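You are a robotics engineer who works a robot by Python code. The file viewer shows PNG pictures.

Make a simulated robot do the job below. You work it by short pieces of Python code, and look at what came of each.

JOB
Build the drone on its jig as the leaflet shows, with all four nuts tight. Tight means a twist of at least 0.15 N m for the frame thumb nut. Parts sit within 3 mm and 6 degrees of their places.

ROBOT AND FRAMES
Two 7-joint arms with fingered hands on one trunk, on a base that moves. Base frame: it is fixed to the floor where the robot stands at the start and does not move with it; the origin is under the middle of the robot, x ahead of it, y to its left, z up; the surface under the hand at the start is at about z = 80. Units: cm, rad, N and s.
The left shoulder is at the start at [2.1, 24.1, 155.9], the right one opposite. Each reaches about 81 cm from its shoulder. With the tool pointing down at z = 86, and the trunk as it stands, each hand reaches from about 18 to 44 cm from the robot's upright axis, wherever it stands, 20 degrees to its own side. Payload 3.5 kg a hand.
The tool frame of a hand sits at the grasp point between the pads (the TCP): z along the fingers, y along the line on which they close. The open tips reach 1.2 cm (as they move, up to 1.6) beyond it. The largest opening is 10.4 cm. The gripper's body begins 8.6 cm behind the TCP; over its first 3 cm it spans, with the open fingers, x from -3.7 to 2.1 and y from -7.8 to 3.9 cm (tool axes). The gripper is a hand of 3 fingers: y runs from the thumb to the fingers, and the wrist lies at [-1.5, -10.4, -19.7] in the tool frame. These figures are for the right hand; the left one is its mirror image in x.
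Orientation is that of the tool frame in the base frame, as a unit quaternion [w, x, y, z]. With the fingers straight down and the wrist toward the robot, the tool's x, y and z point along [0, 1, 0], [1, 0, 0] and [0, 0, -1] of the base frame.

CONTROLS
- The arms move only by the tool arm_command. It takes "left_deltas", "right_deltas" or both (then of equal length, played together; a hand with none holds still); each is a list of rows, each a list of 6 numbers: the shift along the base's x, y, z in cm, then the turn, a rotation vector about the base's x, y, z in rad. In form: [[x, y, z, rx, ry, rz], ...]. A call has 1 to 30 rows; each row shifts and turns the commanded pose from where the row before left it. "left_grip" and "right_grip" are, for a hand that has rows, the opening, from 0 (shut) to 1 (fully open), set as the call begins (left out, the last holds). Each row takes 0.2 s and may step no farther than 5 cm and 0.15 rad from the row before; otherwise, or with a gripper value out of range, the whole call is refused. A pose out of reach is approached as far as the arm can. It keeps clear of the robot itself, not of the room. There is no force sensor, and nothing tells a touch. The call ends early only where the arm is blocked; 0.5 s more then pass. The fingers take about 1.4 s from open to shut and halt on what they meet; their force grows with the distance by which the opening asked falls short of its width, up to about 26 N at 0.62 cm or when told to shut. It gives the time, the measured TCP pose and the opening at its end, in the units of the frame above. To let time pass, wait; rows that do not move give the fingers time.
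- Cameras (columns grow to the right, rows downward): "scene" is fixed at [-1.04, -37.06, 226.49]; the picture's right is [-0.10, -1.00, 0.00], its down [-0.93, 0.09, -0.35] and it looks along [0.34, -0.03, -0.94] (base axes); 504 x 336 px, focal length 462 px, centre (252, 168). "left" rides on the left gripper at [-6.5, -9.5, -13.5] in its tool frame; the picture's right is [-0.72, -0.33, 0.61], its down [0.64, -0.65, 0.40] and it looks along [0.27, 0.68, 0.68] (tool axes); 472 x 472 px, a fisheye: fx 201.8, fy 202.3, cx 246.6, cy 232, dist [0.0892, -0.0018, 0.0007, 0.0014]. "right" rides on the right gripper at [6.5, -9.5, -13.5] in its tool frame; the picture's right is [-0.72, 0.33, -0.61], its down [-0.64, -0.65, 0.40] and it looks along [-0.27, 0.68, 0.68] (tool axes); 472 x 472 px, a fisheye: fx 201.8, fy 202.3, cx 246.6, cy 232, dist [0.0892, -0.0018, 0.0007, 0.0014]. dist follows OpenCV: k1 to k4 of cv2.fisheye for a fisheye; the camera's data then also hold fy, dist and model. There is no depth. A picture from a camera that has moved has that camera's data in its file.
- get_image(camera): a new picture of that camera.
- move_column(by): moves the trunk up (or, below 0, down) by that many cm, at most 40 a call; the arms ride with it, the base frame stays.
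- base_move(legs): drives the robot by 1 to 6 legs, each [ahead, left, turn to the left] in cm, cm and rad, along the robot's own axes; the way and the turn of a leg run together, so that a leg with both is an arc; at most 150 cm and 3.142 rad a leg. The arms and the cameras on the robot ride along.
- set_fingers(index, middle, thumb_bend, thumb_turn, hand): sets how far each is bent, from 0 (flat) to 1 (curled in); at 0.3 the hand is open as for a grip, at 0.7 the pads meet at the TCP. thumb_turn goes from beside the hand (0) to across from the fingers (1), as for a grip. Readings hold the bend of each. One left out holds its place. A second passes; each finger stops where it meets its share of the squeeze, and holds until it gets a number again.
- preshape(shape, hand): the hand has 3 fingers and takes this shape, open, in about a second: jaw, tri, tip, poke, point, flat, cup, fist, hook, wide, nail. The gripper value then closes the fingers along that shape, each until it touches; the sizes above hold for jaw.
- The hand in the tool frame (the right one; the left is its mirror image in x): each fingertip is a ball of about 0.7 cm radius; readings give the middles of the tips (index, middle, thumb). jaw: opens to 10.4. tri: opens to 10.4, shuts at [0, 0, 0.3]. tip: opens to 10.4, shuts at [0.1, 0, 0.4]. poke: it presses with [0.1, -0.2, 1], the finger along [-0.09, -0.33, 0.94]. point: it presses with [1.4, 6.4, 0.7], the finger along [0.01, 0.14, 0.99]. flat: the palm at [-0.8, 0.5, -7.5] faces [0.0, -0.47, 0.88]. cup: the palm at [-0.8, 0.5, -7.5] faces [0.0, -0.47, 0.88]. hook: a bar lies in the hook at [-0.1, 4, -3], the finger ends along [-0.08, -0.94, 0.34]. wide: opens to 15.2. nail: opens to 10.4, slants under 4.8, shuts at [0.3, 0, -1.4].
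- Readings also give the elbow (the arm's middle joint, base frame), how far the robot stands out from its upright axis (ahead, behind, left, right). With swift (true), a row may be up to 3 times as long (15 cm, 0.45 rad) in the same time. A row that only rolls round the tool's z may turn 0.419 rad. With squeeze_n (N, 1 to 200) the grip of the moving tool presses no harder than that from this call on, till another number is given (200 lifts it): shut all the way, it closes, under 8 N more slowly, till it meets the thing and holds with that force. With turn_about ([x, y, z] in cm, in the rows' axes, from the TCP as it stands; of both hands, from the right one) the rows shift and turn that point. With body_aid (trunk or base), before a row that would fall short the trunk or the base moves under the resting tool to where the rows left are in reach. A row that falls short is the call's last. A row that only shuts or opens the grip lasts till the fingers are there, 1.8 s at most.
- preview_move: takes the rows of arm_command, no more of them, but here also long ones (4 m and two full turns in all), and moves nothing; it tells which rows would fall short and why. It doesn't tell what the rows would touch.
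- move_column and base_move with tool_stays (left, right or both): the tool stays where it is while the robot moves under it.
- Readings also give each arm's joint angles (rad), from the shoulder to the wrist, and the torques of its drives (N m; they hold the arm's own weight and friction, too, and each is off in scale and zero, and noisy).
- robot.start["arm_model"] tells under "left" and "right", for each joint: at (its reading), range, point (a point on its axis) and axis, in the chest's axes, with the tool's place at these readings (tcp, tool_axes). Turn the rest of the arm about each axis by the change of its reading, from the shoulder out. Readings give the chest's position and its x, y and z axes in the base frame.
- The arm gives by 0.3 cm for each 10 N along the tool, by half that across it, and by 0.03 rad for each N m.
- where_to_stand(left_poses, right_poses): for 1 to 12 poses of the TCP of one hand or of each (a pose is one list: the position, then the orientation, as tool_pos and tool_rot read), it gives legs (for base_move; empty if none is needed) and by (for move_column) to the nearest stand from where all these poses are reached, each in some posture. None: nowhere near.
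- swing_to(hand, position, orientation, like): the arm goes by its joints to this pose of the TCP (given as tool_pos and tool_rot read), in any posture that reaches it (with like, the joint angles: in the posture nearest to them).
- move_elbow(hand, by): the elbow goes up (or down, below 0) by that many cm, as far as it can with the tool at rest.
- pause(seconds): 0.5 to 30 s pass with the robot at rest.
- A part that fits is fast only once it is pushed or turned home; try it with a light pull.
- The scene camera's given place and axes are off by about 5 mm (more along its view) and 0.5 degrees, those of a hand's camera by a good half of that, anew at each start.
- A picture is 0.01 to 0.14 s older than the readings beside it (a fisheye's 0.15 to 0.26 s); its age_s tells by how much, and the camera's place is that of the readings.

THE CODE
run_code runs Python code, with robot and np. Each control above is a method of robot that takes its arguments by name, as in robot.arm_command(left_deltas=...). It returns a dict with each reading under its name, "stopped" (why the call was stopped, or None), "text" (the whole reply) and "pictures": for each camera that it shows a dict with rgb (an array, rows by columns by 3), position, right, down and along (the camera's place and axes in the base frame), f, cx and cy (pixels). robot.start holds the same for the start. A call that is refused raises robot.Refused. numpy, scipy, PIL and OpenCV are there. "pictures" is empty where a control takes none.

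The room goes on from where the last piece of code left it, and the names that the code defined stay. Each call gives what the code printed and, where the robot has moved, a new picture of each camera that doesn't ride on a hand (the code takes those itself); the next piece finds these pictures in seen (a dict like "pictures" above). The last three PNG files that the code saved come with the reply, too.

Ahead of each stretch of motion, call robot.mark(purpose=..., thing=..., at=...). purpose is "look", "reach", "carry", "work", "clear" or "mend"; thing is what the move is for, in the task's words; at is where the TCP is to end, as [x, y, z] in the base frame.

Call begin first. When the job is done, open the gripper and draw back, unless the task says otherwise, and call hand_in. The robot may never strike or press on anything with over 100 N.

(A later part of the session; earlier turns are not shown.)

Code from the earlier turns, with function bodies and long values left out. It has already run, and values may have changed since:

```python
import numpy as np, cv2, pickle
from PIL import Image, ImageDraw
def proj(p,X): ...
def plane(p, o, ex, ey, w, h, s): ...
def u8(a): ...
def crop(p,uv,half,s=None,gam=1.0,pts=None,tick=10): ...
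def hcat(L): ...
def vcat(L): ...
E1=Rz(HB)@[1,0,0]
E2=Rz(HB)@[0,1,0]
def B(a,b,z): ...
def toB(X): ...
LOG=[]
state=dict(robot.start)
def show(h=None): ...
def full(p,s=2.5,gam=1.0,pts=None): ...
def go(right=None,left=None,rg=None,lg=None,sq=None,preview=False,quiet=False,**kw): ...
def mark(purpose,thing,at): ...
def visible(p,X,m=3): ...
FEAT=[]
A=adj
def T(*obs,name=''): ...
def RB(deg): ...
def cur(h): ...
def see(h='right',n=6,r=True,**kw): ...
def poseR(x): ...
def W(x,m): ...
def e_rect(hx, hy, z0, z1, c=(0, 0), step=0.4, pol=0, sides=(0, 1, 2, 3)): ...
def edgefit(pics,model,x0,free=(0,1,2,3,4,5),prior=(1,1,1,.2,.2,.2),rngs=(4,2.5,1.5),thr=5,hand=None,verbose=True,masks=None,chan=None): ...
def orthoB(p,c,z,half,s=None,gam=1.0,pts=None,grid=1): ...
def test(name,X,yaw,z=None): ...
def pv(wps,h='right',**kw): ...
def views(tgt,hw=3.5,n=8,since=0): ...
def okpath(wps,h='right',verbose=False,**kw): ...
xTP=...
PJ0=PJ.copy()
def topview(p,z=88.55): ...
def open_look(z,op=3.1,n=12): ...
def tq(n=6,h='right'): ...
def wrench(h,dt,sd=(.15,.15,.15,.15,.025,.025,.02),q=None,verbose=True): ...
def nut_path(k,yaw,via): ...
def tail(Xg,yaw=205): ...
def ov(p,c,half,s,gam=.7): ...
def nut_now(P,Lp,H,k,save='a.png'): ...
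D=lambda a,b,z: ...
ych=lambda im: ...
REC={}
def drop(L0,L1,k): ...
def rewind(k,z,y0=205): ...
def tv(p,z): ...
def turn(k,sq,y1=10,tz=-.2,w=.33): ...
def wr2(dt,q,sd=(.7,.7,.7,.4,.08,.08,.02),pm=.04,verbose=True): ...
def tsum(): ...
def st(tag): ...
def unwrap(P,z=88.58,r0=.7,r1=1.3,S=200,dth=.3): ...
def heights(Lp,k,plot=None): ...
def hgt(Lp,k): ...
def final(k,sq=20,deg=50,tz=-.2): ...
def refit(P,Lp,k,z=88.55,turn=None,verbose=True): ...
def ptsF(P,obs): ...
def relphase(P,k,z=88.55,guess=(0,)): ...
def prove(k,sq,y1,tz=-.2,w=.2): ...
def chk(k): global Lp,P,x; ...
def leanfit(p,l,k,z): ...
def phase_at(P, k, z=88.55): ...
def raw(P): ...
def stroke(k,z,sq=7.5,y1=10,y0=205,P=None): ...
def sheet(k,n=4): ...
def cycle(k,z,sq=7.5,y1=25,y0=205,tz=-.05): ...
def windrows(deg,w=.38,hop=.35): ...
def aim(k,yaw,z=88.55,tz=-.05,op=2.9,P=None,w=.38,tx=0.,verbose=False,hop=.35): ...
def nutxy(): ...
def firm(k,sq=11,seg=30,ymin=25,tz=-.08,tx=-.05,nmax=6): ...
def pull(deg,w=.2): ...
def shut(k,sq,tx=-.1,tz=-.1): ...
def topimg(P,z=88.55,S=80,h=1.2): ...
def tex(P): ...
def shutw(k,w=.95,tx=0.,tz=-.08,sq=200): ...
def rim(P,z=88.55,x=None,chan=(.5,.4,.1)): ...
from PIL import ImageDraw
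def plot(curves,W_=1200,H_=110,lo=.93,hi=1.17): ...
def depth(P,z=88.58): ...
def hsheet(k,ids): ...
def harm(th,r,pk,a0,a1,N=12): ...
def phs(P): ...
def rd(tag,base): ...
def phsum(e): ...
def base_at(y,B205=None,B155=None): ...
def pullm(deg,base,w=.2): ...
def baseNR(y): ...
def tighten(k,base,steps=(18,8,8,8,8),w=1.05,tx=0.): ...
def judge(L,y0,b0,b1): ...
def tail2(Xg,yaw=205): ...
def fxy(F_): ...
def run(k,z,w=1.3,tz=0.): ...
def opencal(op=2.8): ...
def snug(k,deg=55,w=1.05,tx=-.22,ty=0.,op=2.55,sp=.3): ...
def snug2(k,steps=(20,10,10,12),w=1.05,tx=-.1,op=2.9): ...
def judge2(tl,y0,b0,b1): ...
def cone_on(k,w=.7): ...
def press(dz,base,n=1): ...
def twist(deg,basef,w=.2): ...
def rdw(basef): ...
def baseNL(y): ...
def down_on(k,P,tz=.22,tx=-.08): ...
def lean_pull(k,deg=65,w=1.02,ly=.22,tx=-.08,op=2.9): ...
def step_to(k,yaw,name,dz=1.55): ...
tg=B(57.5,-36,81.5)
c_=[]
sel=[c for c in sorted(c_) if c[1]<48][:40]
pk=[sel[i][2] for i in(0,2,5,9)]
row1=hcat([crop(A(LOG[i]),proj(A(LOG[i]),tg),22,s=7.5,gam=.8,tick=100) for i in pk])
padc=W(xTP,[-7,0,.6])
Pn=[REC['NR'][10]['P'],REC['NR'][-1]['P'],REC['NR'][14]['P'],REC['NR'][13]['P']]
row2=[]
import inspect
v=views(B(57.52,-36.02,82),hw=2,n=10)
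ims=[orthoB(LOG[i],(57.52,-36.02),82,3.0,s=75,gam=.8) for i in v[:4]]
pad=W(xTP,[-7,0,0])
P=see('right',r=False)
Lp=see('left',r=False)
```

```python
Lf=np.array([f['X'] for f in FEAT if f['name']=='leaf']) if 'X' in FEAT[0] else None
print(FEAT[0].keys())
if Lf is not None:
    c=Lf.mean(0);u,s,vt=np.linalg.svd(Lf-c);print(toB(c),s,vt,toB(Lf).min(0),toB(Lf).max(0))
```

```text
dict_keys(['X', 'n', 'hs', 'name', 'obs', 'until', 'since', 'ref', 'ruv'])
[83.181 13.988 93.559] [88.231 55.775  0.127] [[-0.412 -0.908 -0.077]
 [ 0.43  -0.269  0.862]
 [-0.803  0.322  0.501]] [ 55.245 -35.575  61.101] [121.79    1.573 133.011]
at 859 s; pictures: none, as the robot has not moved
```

```python
nL=vt[2]*np.sign(vt[2][2]);ex_=np.cross([0,0,1],nL);ex_/=np.linalg.norm(ex_)
print(toB(ex_),toB(nL))
ey_=np.cross(nL,ex_)  # up
uv_=np.c_[(Lf-c)@ex_,(Lf-c)@ey_];print(uv_.min(0),uv_.max(0))
LFc=c.copy()
cand=[]
for p in LOG:
    if p['cam']=='scene':continue
    a=A(p);cand.append((np.linalg.norm(a['position']-(c+12*ex_-6*ey_)),p['i'],p['cam']))
cand.sort();print(cand[:15])
```

```text
[-0.015 -1.     0.   ] [-0.865  0.013  0.501]
[-17.591 -11.231] [18.409 12.892]
[(np.float64(17.939621276696126), 88, 'right'), (np.float64(18.012167895198708), 86, 'right'), (np.float64(18.038198567320805), 432, 'right'), (np.float64(18.07265033111499), 448, 'right'), (np.float64(18.083411221780626), 450, 'right'), (np.float64(18.106353018072415), 440, 'right'), (np.float64(18.11205767593751), 444, 'right'), (np.float64(18.1795102161379), 438, 'right'), (np.float64(18.210221047817203), 436, 'right'), (np.float64(18.222523633178707), 462, 'right'), (np.float64(18.225701137693566), 442, 'right'), (np.float64(18.24875214791501), 446, 'right'), (np.float64(18.473467767936775), 84, 'right'), (np.float64(18.55794484954543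), 430, 'right'), (np.float64(18.63865080483014), 458, 'right')]
at 859 s; pictures: none, as the robot has not moved
```

```python
def leafim(p,u0=-20,v0=14,w=40,h=28,S=35):
    return Image.fromarray(u8(plane(A(p),LFc+u0*ex_+v0*ey_,ex_,-ey_,w,h,S)))
leafim(LOG[88]).save('a.png');leafim(LOG[432]).save('b.png');leafim(P).save('c.png')
```

```text
at 859 s; pictures: a.png, b.png, c.png
```

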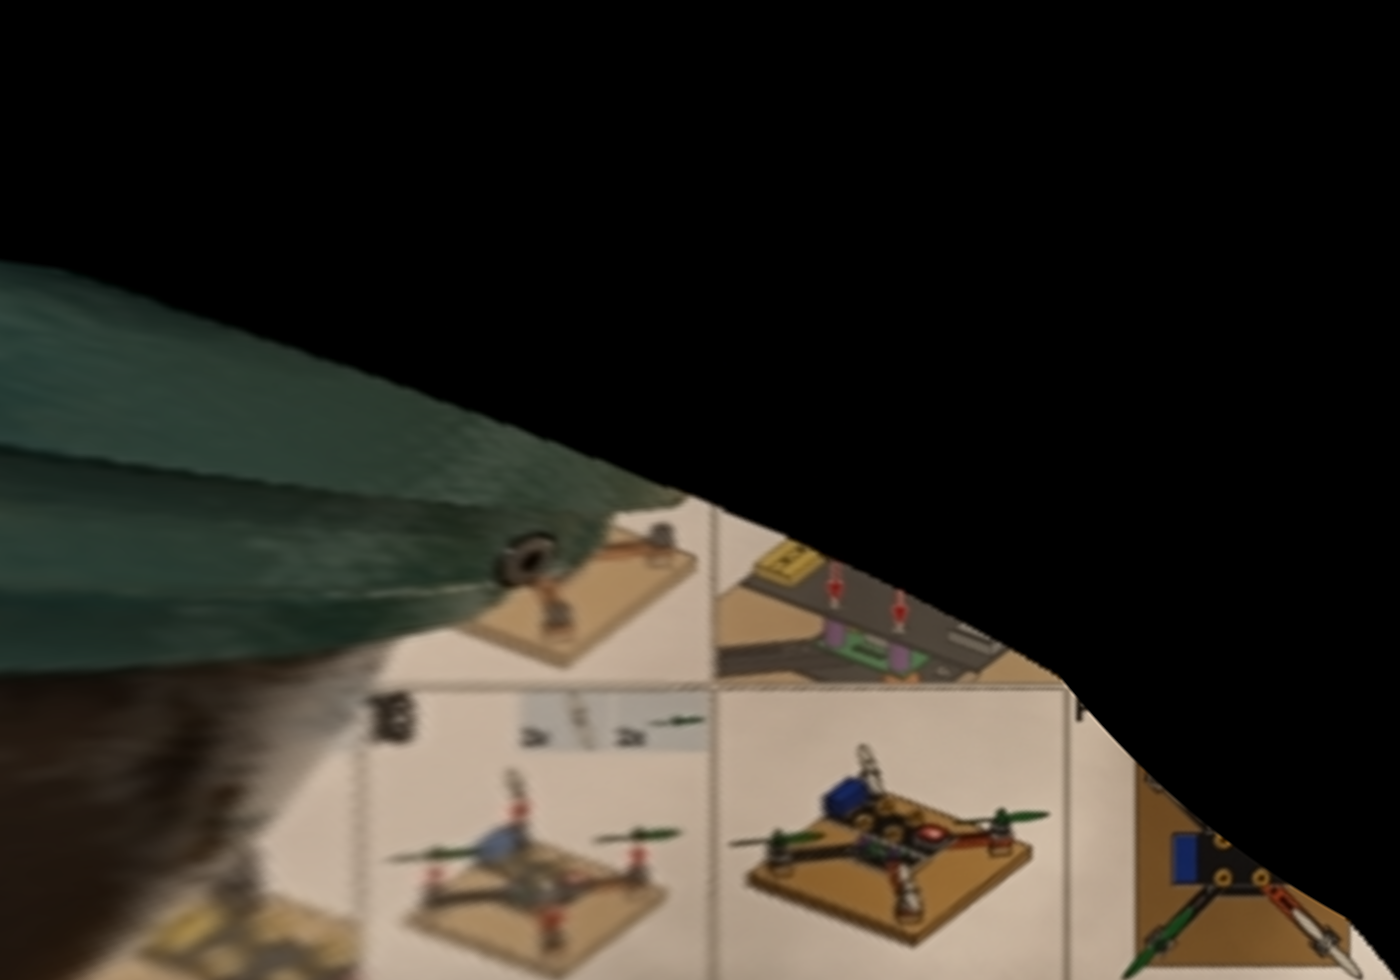

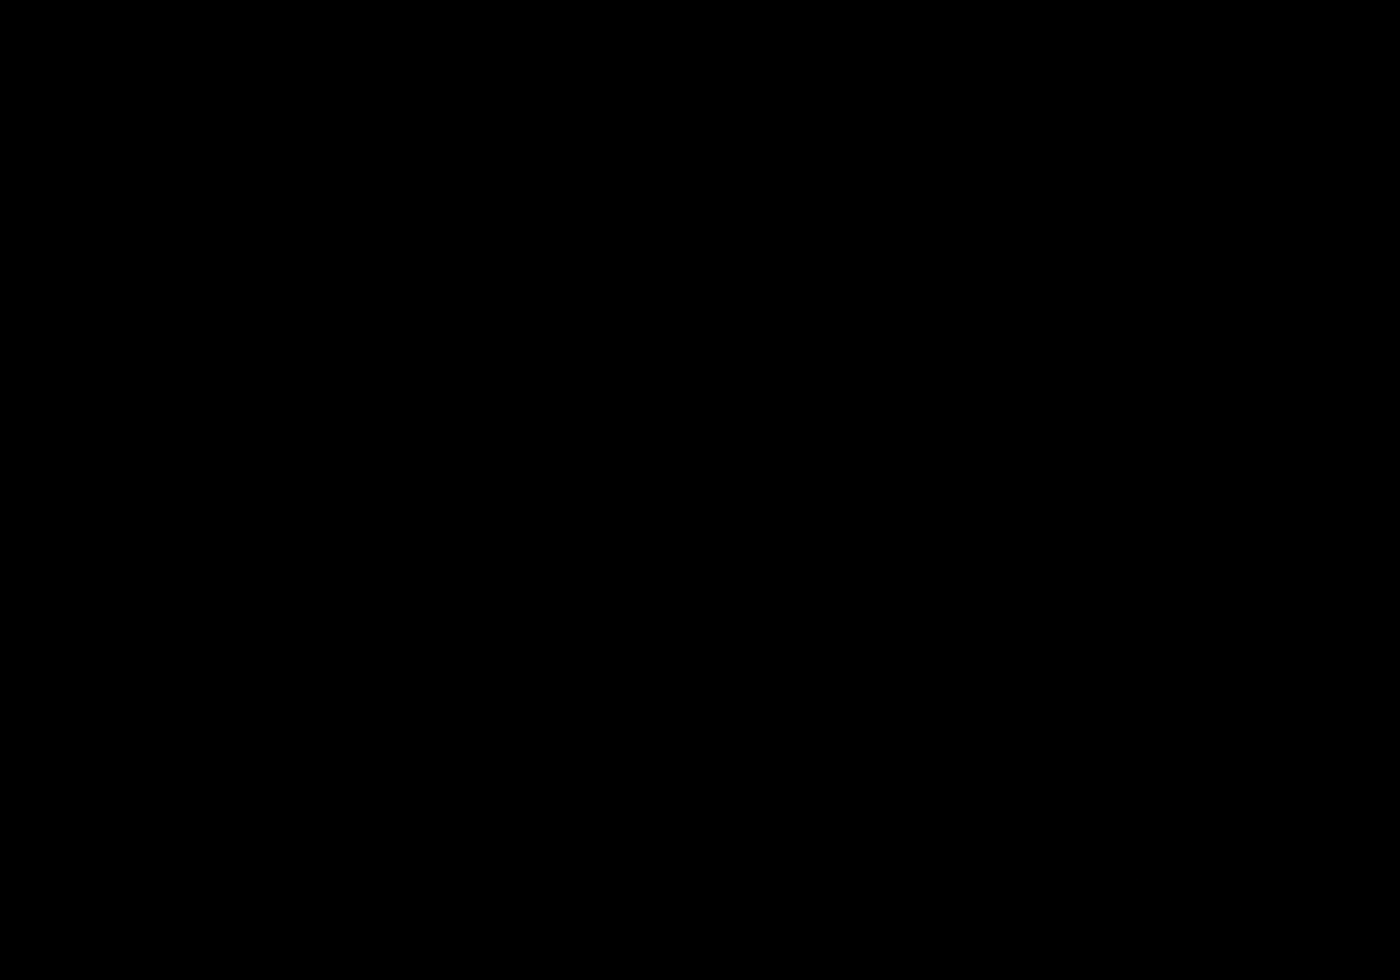

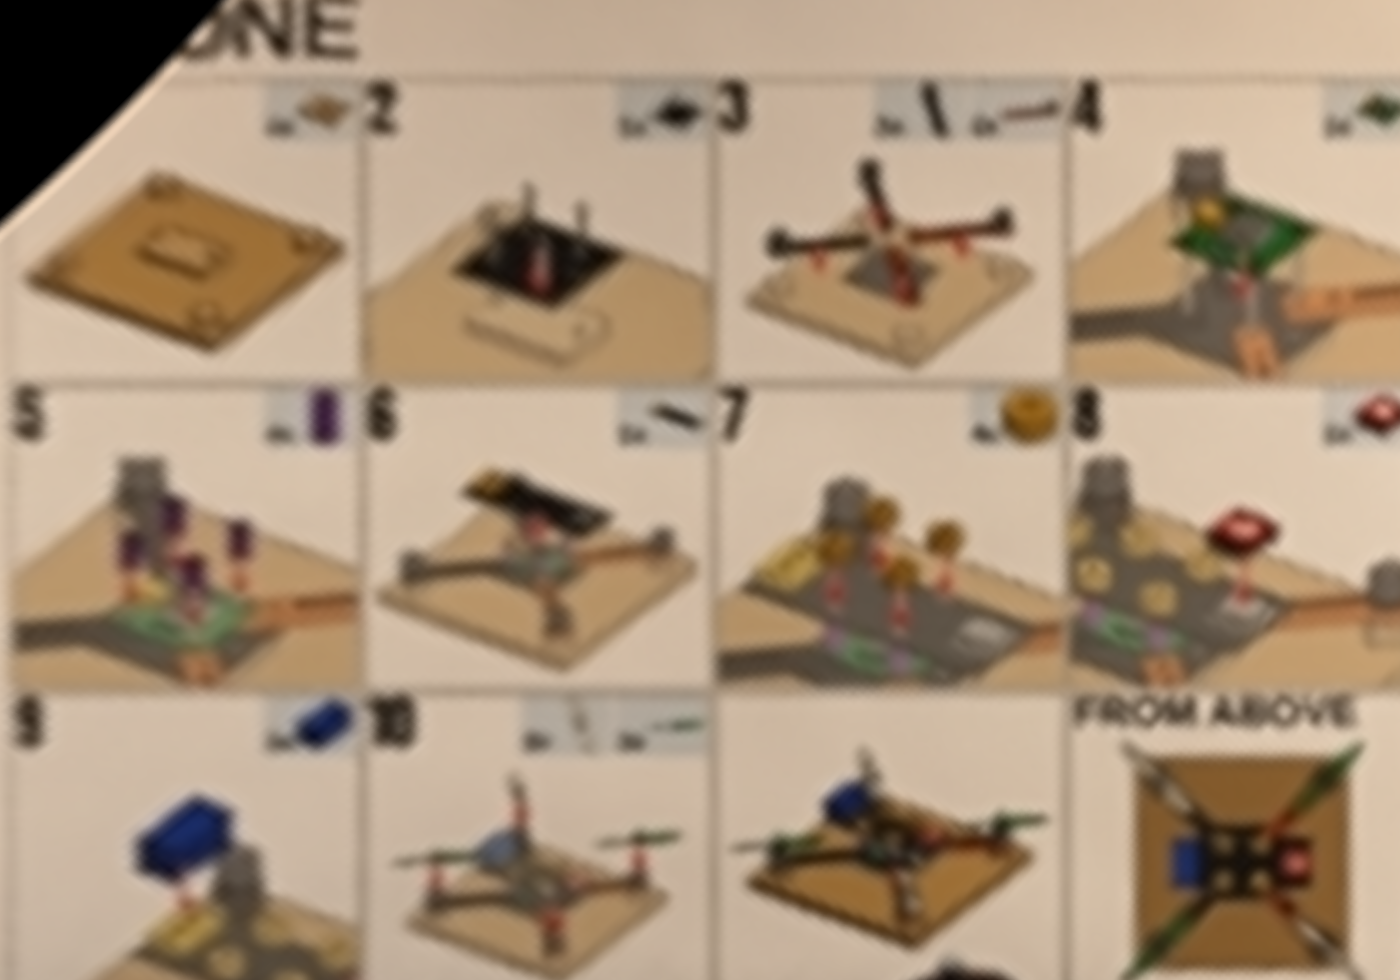

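```python
tg=LFc+(-20+1245/35)*ex_+(14-860/35)*ey_
v=views(tg,hw=2,n=14)
hcat([leafim(LOG[i],u0=10.5,v0=-5.5,w=10.5,h=9.5,S=55) for i in v[:3]]).save('a.png')
hcat([leafim(LOG[i],u0=10.5,v0=-5.5,w=10.5,h=9.5,S=55) for i in v[3:6]]).save('b.png')
hcat([leafim(LOG[i],u0=10.5,v0=-5.5,w=10.5,h=9.5,S=55) for i in v[6:9]]).save('c.png')
```

```text
(np.float64(23.0), 9, 'l', [65.0, -1.0, 103.0])
(np.float64(31.1), 218, 'r', [53.0, -10.0, 101.0])
(np.float64(31.4), 391, 'r', [57.0, -18.0, 101.0])
(np.float64(31.5), 390, 'r', [57.0, -18.0, 101.0])
(np.float64(31.5), 396, 'r', [57.0, -18.0, 101.0])
(np.float64(31.5), 397, 'r', [57.0, -18.0, 101.0])
(np.float64(31.6), 389, 'r', [57.0, -18.0, 101.0])
(np.float64(31.8), 240, 'r', [53.0, -12.0, 101.0])
(np.float64(31.8), 454, 'r', [53.0, -13.0, 101.0])
(np.float64(31.9), 456, 'r', [53.0, -13.0, 102.0])
(np.float64(32.6), 216, 'r', [53.0, -9.0, 104.0])
(np.float64(33.3), 241, 'r', [51.0, -11.0, 101.0])
(np.float64(33.3), 242, 'r', [51.0, -11.0, 101.0])
(np.float64(33.3), 244, 'r', [51.0, -11.0, 101.0])
at 859 s; pictures: a.png, b.png, c.png
```

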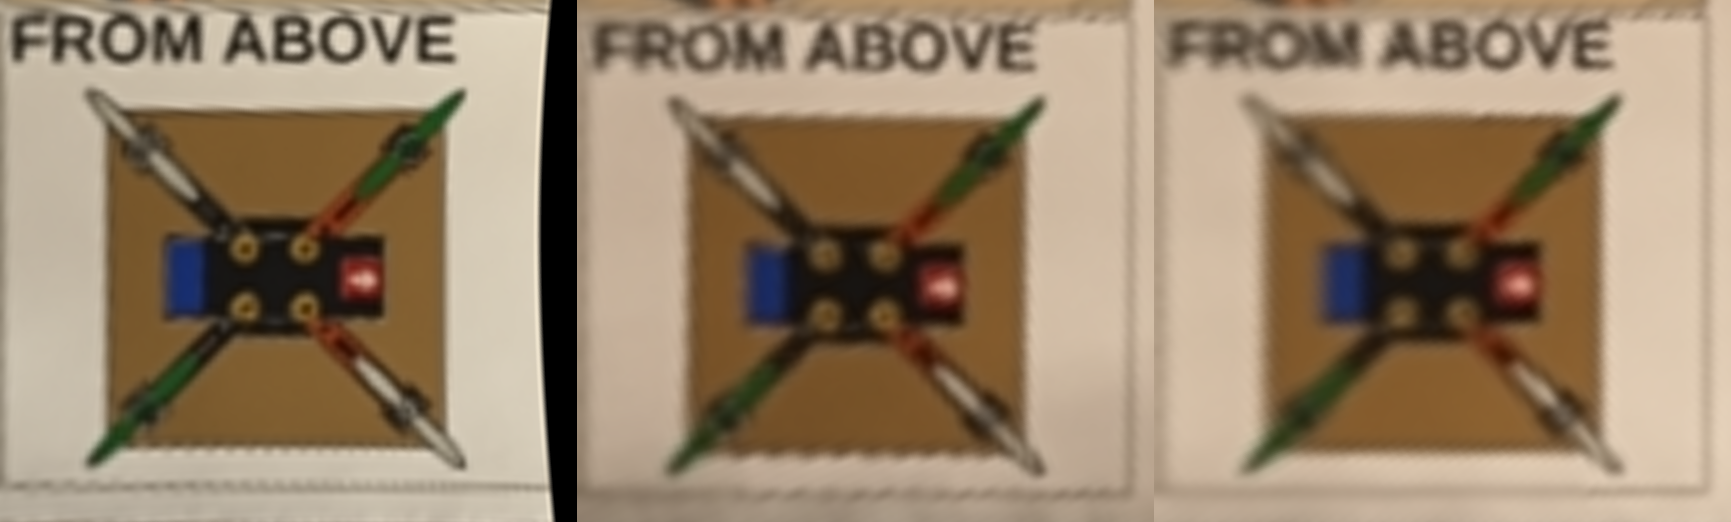

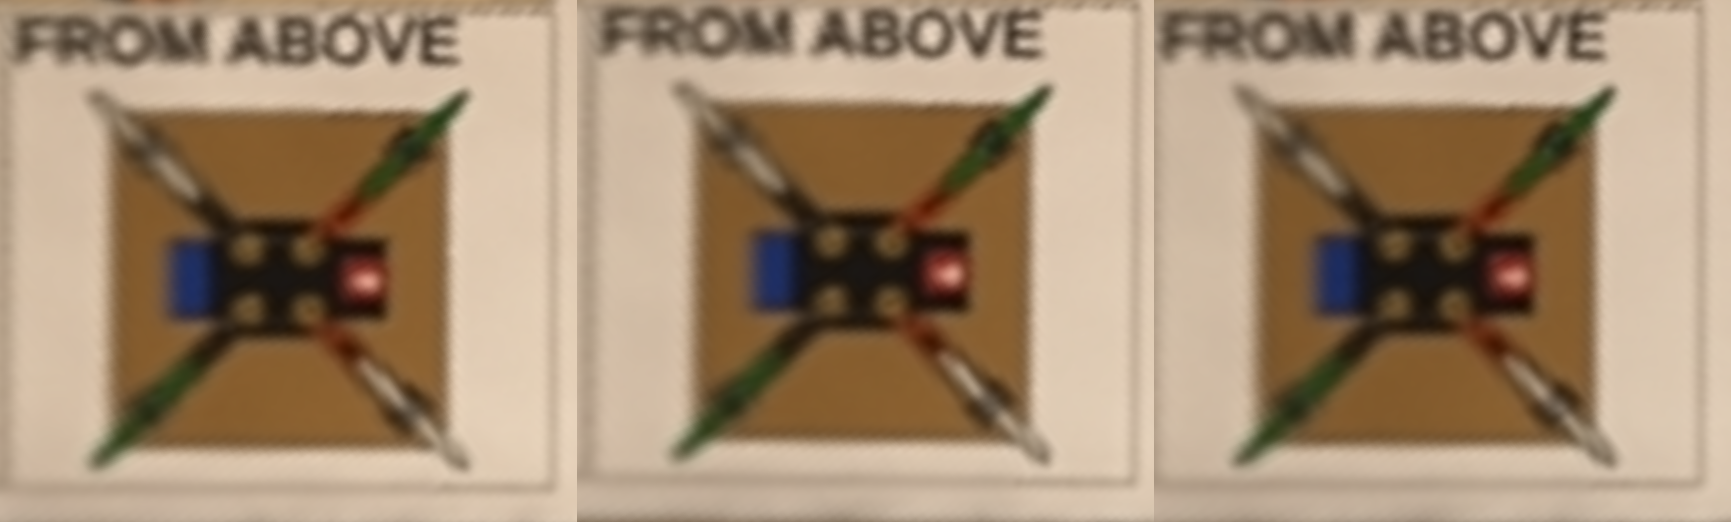

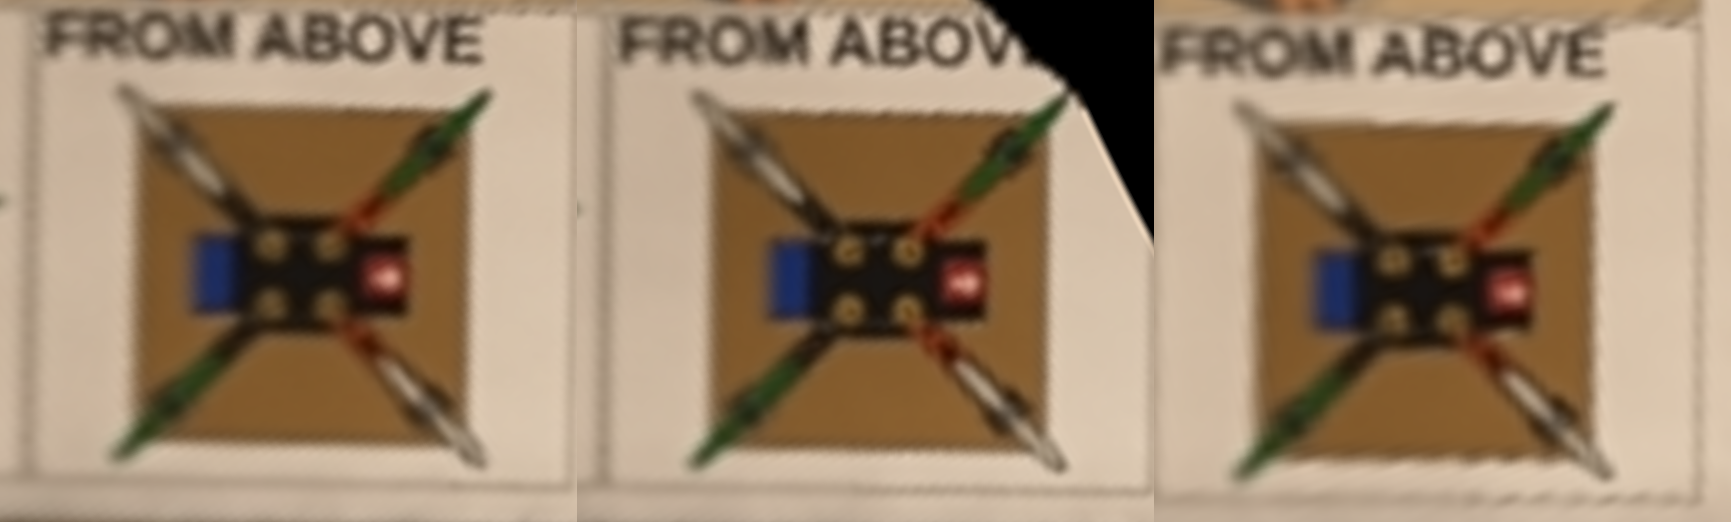

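```python
tg=B(57.52,-36.02,81.5)
L=[]
for p in LOG:
    if p['cam']=='scene':continue
    a=A(p)
    if visible(a,np.array([tg+B(i*2,j*2,0) for i in(-1,0,1) for j in(-1,0,1)])):
        d=toB(a['position']-tg);L.append((round(float(np.linalg.norm(d)),1),p['i'],p['cam'][0],round(float(np.degrees(np.arctan2(d[2],np.hypot(d[0],d[1]))))),round(float(np.degrees(np.arctan2(d[1],d[0]))))))
L=[l for l in L if l[3]<58];L.sort();print(L[:40])
def viewat(p,X,hw=2.6,S=80,gam=.7):
    a=A(p);d=X-a['position'];d/=np.linalg.norm(d);n=np.cross(d,[0,0,1]);n/=np.linalg.norm(n);dn=np.cross(d,n)
    im=u8(plane(a,X-hw*n-hw*dn,n,dn,2*hw,2*hw,S));I=Image.fromarray(u8(255*(im/255.)**gam));ImageDraw.Draw(I).text((3,3),'%d az%.0f el%.0f'%(p['i'],np.degrees(np.arctan2(*toB(-d)[1::-1])),np.degrees(np.arcsin(-d[2]))),fill=(255,0,0));return I
ims=[viewat(LOG[l[1]],tg) for l in L[:24:3]]
vcat([hcat(ims[:4]),hcat(ims[4:])]).save('a.png')
```

```text
[(20.1, 118, 'r', 43, -124), (20.5, 107, 'r', 44, -144), (21.2, 106, 'r', 46, -144), (21.2, 119, 'r', 46, -124), (21.9, 116, 'r', 48, -124), (22.6, 166, 'r', 36, -132), (23.2, 167, 'r', 39, -132), (23.7, 164, 'r', 40, -132), (30.8, 246, 'r', 29, -139), (31.9, 247, 'r', 24, -136), (32.4, 315, 'r', 27, -131), (32.5, 248, 'r', 27, -136), (33.3, 313, 'r', 27, -131), (33.4, 384, 'r', 36, 68), (34.4, 156, 'r', 23, -144), (34.7, 38, 'r', 27, 25), (35.0, 374, 'r', 34, 69), (35.0, 400, 'r', 34, 68), (35.1, 157, 'r', 25, -144), (35.1, 398, 'r', 34, 69), (35.1, 408, 'r', 35, 69), (35.2, 410, 'r', 34, 68), (35.3, 356, 'r', 34, 69), (35.3, 358, 'r', 34, 69), (35.3, 360, 'r', 35, 69), (35.3, 362, 'r', 34, 69), (35.3, 364, 'r', 35, 69), (35.3, 372, 'r', 34, 69), (35.4, 352, 'r', 34, 68), (35.5, 36, 'r', 28, 25), (35.5, 354, 'r', 35, 68), (35.6, 154, 'r', 27, -144), (35.6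, 306, 'r', 33, 75), (35.7, 304, 'r', 33, 75), (35.8, 283, 'r', 33, 75), (35.8, 284, 'r', 33, 75), (35.8, 285, 'r', 33, 75), (35.8, 286, 'r', 33, 75), (35.8, 287, 'r', 33, 75), (35.8, 302, 'r', 34, 76)]
at 859 s; pictures: a.png
```

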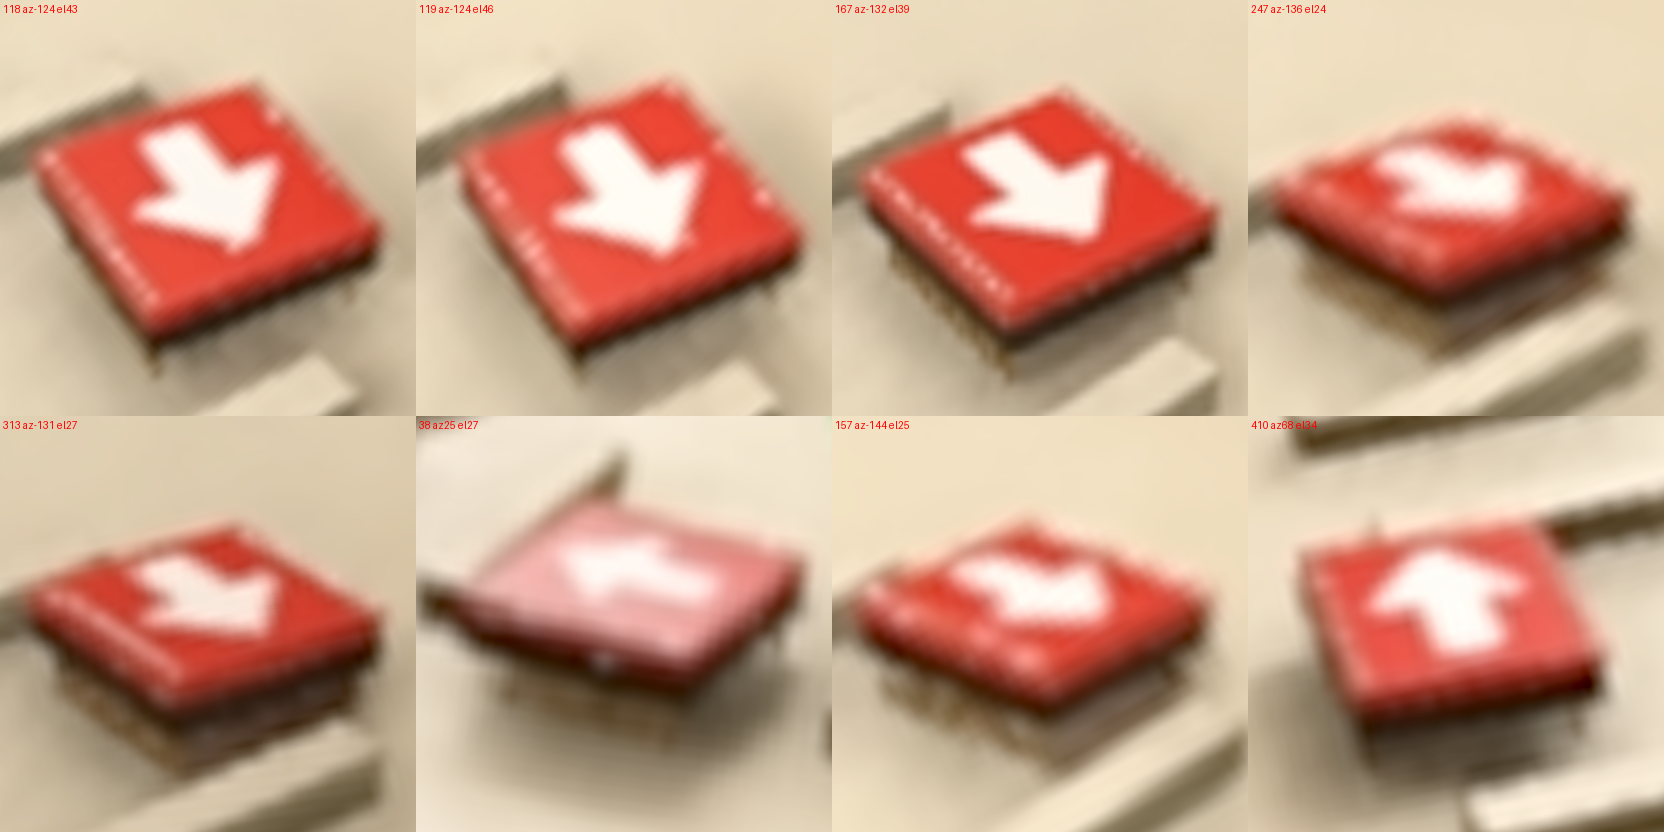

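```python
xFC=np.r_[B(57.52,-36.02,82),0,0,np.radians(-6.3)]
pics=[LOG[i] for i in(23,18,73,118,107,167)]
try:
    r=edgefit(pics,e_rect(1.575,1.575,0,0,step=.3),xFC,free=(0,1,2,5),rngs=(4,2.5,1.5),chan=(1,-.5,-.5))
    print(r)
except Exception as e:
    import traceback;traceback.print_exc()
# socket views while it lay on the tray or on the jig
L=[]
for p in LOG[160:]:
    if p['cam']=='scene':continue
    L.append(p['i'])
print(toB(PJ0[:3]),np.degrees(PJ0[5]))
ims=[]
for i in (23,24,73,118,164,166,167,170):
    print(i,LOG[i]['cam'],LOG[i]['tag'],toB(A(LOG[i])['position']).round(1))
```

```text
B [ 57.48  -35.958  81.592] tilt [0. 0.] yaw -5.96 n [30, 31, 28, 32, 37, 33] med 0.41
[ 40.776 -54.168  81.592   0.      0.     -0.104]
[56.157 -3.49  83.561] -0.1318865073870557
23 right  [ 57.5 -36.3  97.2]
24 right  [ 57.6 -36.3  97.2]
73 right  [ 53.9 -34.8  94.6]
118 right  [ 49.3 -48.1  95.2]
164 right  [ 45.4 -49.5  96.7]
166 right  [ 45.3 -49.6  94.8]
167 right  [ 45.4 -49.5  96. ]
170 right  [ 47.1   2.  102.1]
at 859 s; pictures: none, as the robot has not moved
```

```python
def arrowc(p,z,c=(57.5,-36.0),h=2.2,S=30):
    a=A(p);im=plane(a,B(c[0]+h,c[1]+h,z),-E2,-E1,2*h,2*h,S).astype(float)
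    red=(im[...,0]-im[...,2])>70
    from scipy import ndimage as ni
    red=(im[...,0]>1.8*im[...,1]);f=ni.binary_fill_holes(red)&~red;lb,n=ni.label(f);k=1+np.argmax(ni.sum(f,lb,range(1,n+1)));v,u=np.nonzero(lb==k)
    return B(c[0]+h-v.mean()/S,c[1]+h-u.mean()/S,z)
obs=[]
for i in (23,24,25,18,19,73,74,72,118,119,107,106,166,167,164):
    X=arrowc(LOG[i],81.8);obs.append((LOG[i],proj(A(LOG[i]),X)));print(i,toB(X))
T(*obs)
# socket views
for f in FEAT:
    if f['name'] in('tp','yel'):print(f['name'],toB(f['X']))
```

```text
23 [ 57.542 -35.998  81.8  ]
24 [ 57.521 -36.001  81.8  ]
25 [ 57.521 -35.999  81.8  ]
18 [ 57.535 -36.002  81.8  ]
19 [ 57.525 -35.992  81.8  ]
73 [ 57.515 -36.018  81.8  ]
74 [ 57.516 -36.012  81.8  ]
72 [ 57.521 -36.028  81.8  ]
118 [ 57.539 -35.928  81.8  ]
119 [ 57.554 -36.019  81.8  ]
107 [ 57.466 -35.959  81.8  ]
106 [ 57.496 -36.116  81.8  ]
166 [ 57.525 -35.839  81.8  ]
167 [ 57.53  -35.968  81.8  ]
164 [ 57.516 -35.909  81.8  ]
 [ 57.509 -36.     81.83 ] [[-0.5, -0.0], [-0.2, -0.0], [-0.2, -0.0], [-0.3, -0.1], [-0.2, 0.0], [-0.2, 0.2], [-0.1, 0.1], [-0.2, 0.4], [-0.1, 0.3], [-0.3, -0.4], [0.2, 0.7], [1.0, -0.8], [1.0, 0.7], [0.1, -0.0], [0.5, 0.3]]
tp [ 56.966 -53.329  81.395]
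tp [ 56.943 -58.088  81.425]
yel [ 54.611 -48.398  82.118]
tp [ 52.09  -53.371  81.487]
tp [ 52.234 -58.424  81.508]
at 859 s; pictures: none, as the robot has not moved
```

```python
xFC=np.r_[B(57.51,-36.0,81.82),0,0,np.radians(-6.2)]
R_=poseR(xFC)
def face(p,x,o,ex,w,z0,z1,S=110,gam=.7):
    R=poseR(x);im=u8(plane(A(p),W(x,[o[0],o[1],z1]),R@np.array(ex,float),[0,0,-1],w,z1-z0,S));I=Image.fromarray(u8(255*(im/255.)**gam));d=ImageDraw.Draw(I)
    for z in np.arange(np.ceil(z0*5)/5,z1,.2):d.text((0,(z1-z)*S-5),'%.1f'%z,fill=(255,0,255));d.line([24,(z1-z)*S,34,(z1-z)*S],fill=(255,0,255))
    for u in np.arange(0,w,.5):d.line([u*S,0,u*S,8],fill=(0,0,255))
    return I
vcat([hcat([face(LOG[i],xFC,(-1.55,2.5),(0,-1,0),5,-1.8,.4) for i in(166,167,164)]),hcat([face(LOG[i],xFC,(-2.5,-1.55),(1,0,0),5,-1.8,.4) for i in(166,167,118)])]).save('a.png')
# socket on the tray
tgp=B(54.5,-62.8,82.1)
v=views(tgp,hw=2,n=12)
v=[i for i in v if i<166]
ims=[viewat(LOG[i],tgp,hw=3.2,S=65,gam=.6) for i in v[:8]]
vcat([hcat(ims[:4]),hcat(ims[4:])]).save('b.png')
```

```text
(np.float64(27.9), 52, 'r', [74.0, -47.0, 95.0])
(np.float64(28.2), 178, 'r', [32.0, -51.0, 94.0])
(np.float64(28.9), 179, 'r', [32.0, -51.0, 96.0])
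(np.float64(29.4), 53, 'r', [74.0, -47.0, 98.0])
(np.float64(29.5), 51, 'r', [73.0, -47.0, 98.0])
(np.float64(29.6), 176, 'r', [31.0, -51.0, 96.0])
(np.float64(30.4), 76, 'r', [54.0, -35.0, 94.0])
(np.float64(30.6), 73, 'r', [54.0, -35.0, 95.0])
(np.float64(30.6), 75, 'r', [54.0, -35.0, 95.0])
(np.float64(30.7), 77, 'r', [54.0, -35.0, 95.0])
(np.float64(31.8), 74, 'r', [54.0, -35.0, 97.0])
(np.float64(32.2), 72, 'r', [54.0, -35.0, 98.0])
at 859 s; pictures: a.png, b.png
```

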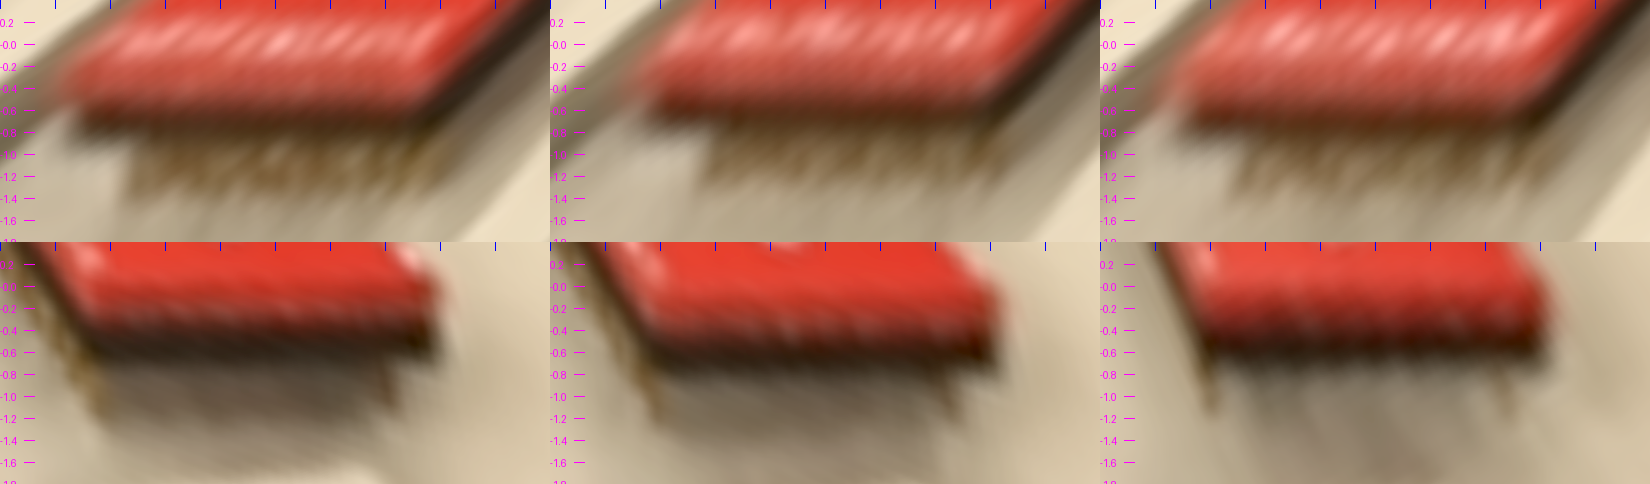

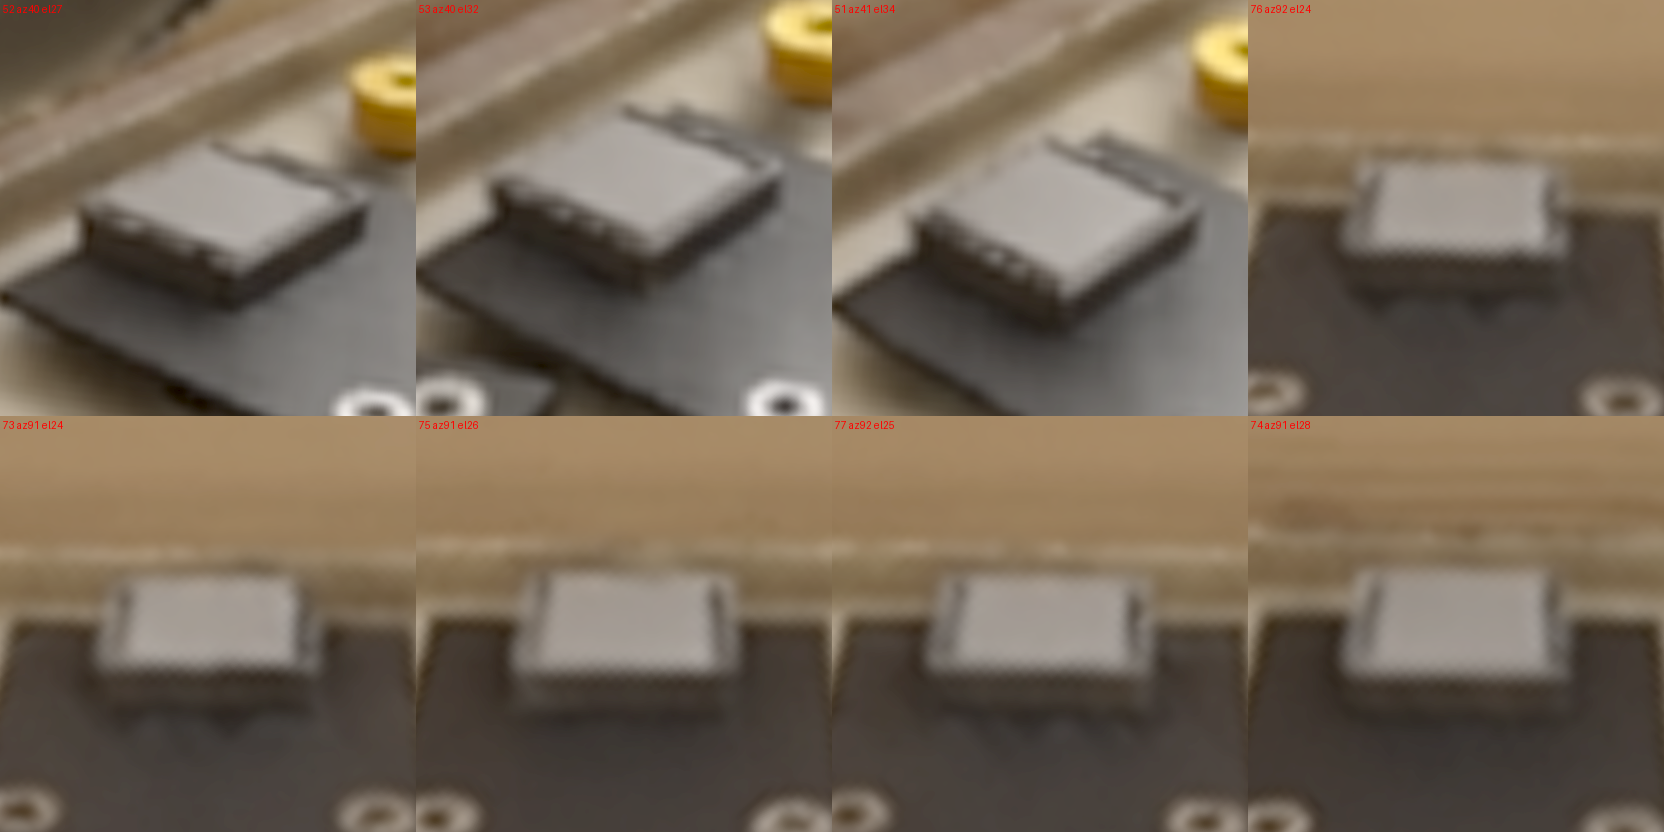

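```python
tgp=W(xTP,[-7,0,.7])
v=views(tgp,hw=2,n=40,since=170)
ims=[viewat(LOG[i],tgp,hw=3.6,S=58,gam=.6) for i in v[:40:5]]
vcat([hcat(ims[:4]),hcat(ims[4:])]).save('b.png')
X,R=cur('right');print(((np.array(state['right_fingertips']).reshape(3,3)-X)@R).round(2), state['right_fingertips'],state['right_shape'])
```

```text
(np.float64(13.3), 239, 'r', [55.0, -12.0, 101.0])
(np.float64(13.5), 240, 'r', [53.0, -12.0, 101.0])
(np.float64(13.5), 454, 'r', [53.0, -13.0, 101.0])
(np.float64(13.6), 478, 'r', [53.0, -13.0, 101.0])
(np.float64(13.7), 235, 'r', [57.0, -11.0, 101.0])
(np.float64(13.8), 236, 'r', [57.0, -11.0, 101.0])
(np.float64(13.8), 238, 'r', [57.0, -11.0, 101.0])
(np.float64(13.8), 456, 'r', [53.0, -13.0, 102.0])
(np.float64(13.9), 241, 'r', [51.0, -11.0, 101.0])
(np.float64(13.9), 242, 'r', [51.0, -11.0, 101.0])
(np.float64(13.9), 244, 'r', [51.0, -11.0, 101.0])
(np.float64(14.3), 467, 'r', [59.0, -11.0, 101.0])
(np.float64(14.4), 476, 'r', [53.0, -13.0, 102.0])
(np.float64(14.5), 475, 'r', [55.0, -13.0, 102.0])
(np.float64(14.7), 300, 'r', [60.0, -14.0, 101.0])
(np.float64(14.7), 474, 'r', [57.0, -12.0, 102.0])
(np.float64(14.9), 301, 'r', [60.0, -15.0, 101.0])
(np.float64(14.9), 413, 'r', [58.0, -16.0, 101.0])
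(np.float64(15.1), 477, 'r', [54.0, -13.0, 103.0])
(np.float64(15.2), 290, 'r', [61.0, -14.0, 101.0])
(np.float64(15.2), 291, 'r', [61.0, -14.0, 101.0])
(np.float64(15.2), 391, 'r', [57.0, -18.0, 101.0])
(np.float64(15.3), 390, 'r', [57.0, -18.0, 101.0])
(np.float64(15.3), 472, 'r', [59.0, -11.0, 102.0])
(np.float64(15.4), 389, 'r', [57.0, -18.0, 101.0])
(np.float64(15.4), 471, 'r', [59.0, -11.0, 102.0])
(np.float64(15.5), 396, 'r', [57.0, -18.0, 101.0])
(np.float64(15.5), 397, 'r', [57.0, -18.0, 101.0])
(np.float64(15.5), 470, 'r', [59.0, -11.0, 103.0])
(np.float64(15.6), 452, 'r', [62.0, -13.0, 101.0])
(np.float64(15.6), 469, 'r', [59.0, -11.0, 103.0])
(np.float64(16.0), 289, 'r', [63.0, -12.0, 101.0])
(np.float64(16.3), 412, 'r', [58.0, -16.0, 103.0])
(np.float64(16.4), 216, 'r', [53.0, -9.0, 104.0])
(np.float64(16.6), 368, 'r', [63.0, -16.0, 101.0])
(np.float64(16.7), 379, 'r', [63.0, -17.0, 101.0])
(np.float64(16.7), 393, 'r', [63.0, -17.0, 101.0])
(np.float64(16.8), 370, 'r', [63.0, -17.0, 101.0])
(np.float64(16.8), 387, 'r', [63.0, -17.0, 101.0])
(np.float64(16.8), 395, 'r', [63.0, -17.0, 101.0])
[[ 19.52 -49.15  88.42]
 [ 19.4  -50.99  88.4 ]
 [ 15.1  -49.34  88.49]] [[0.93, 2.04, 0.38], [-0.9, 2.22, 0.41], [0.04, -2.29, 0.31]] tri
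at 859 s; pictures: b.png
```

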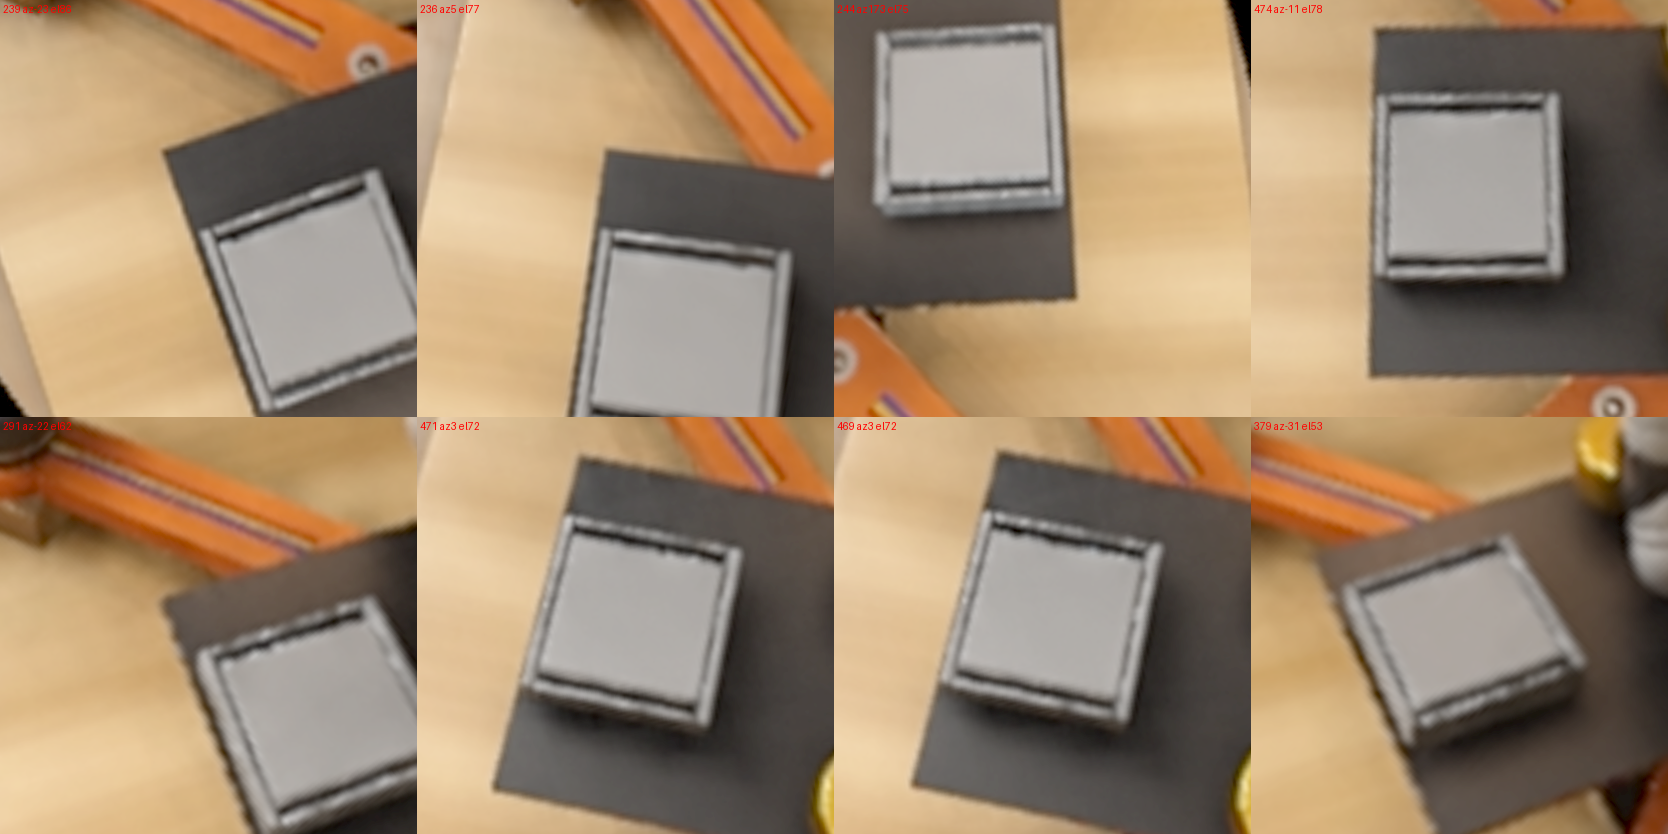

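```python
ims=[]
for i in (474,471,478,454):
    p=LOG[i];a=A(p)
    ims.append(orthoB(p,toB(tgp)[:2],87.85,2.6,s=85,gam=.7,grid=.5))
hcat(ims).save('a.png')
X,R=cur('right')
Xg=B(57.51,-36.0,81.85)
wps=[(X+[0,0,3.6],R),(X+D(2,-9,4.8),RB(10)),(B(57.3,-31,91),RB(-4)),(Xg+[0,0,2.6],RB(-6.2))]
print(okpath(wps,verbose=True))
pv(wps+[(Xg,RB(-6.2))])
for yw in(-6.2,173.8):test('fc',Xg,yw)
test('pad',W(xTP,[-7,0,1.5]),-8.5)
```

```text
11 ['every row is in reach']
True
every row is in reach
fc -6.2 err 0.0 [-0.3  1.2 -0.6  2.1 -0.1 -1.1  1.8] [ 40. -59. 117.]
fc 173.8 err 0.0 [ 0.4  1.  -0.7  1.4  1.5 -1.6 -2.3] [ 48. -51. 113.]
pad -8.5 err 0.0 [ 0.2  0.3 -0.8  2.1 -0.3 -1.9  1.4] [ 39. -38. 101.]
at 859 s; pictures: scene, a.png
```

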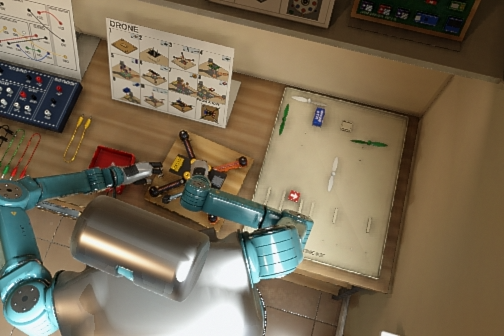

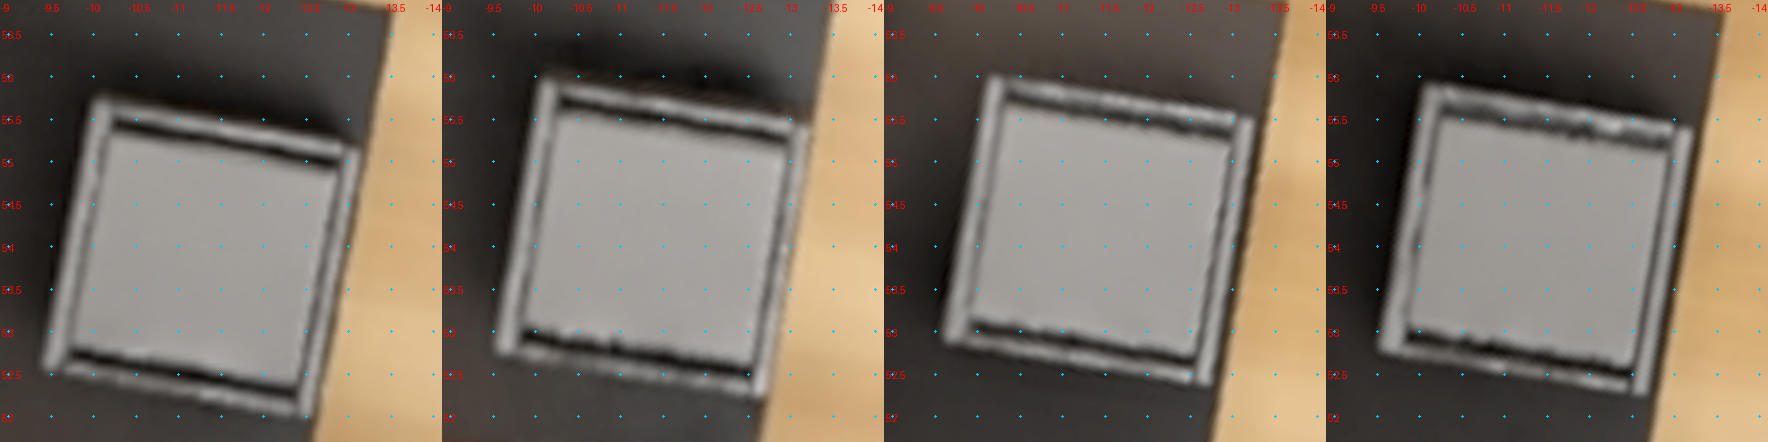

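```python
mark('reach','flight controller',Xg)
wps=[(X+[0,0,3.8],R),(X+D(2,-9,5),RB(10)),(B(57.3,-31,90.5),RB(-4)),(Xg+[0,0,2.8],RB(-6.2))]
if okpath(wps,blend=1.5):
    go(right=wps,blend=1.5,dwell=3)
    P=see('right');show('right')
    full(P,s=2,gam=.8,pts=[proj(A(P),W(xFC,[i*1.575,j*1.575,0])) for i in(-1,1) for j in(-1,1)]).save('a.png')
    print(toB(cur('right')[0]))
```

```text
right B [ 57.525 -36.231  84.69 ] rot/down [ 0.2 -0.1 -6.2] w 2.77 elbow [ 39.9 -59.7 117.9] q [-0.452, 1.19, -0.403, 2.224, -0.063, -1.157, 1.751]
t 861.4 chest [ 16.5 -13.9 130.2] [8.36, -19.46, 0.132]
reg 489 4 med 0.16 [0.022 0.079 0.012] [-0.005 -0.004  0.068]
right B [ 57.525 -36.231  84.69 ] rot/down [ 0.2 -0.1 -6.2] w 2.77 elbow [ 39.9 -59.7 117.9] q [-0.452, 1.19, -0.403, 2.224, -0.063, -1.157, 1.751]
t 861.4 chest [ 16.5 -13.9 130.2] [8.36, -19.46, 0.132]
[ 57.533 -36.089  84.687]
at 861 s; pictures: scene, a.png
```

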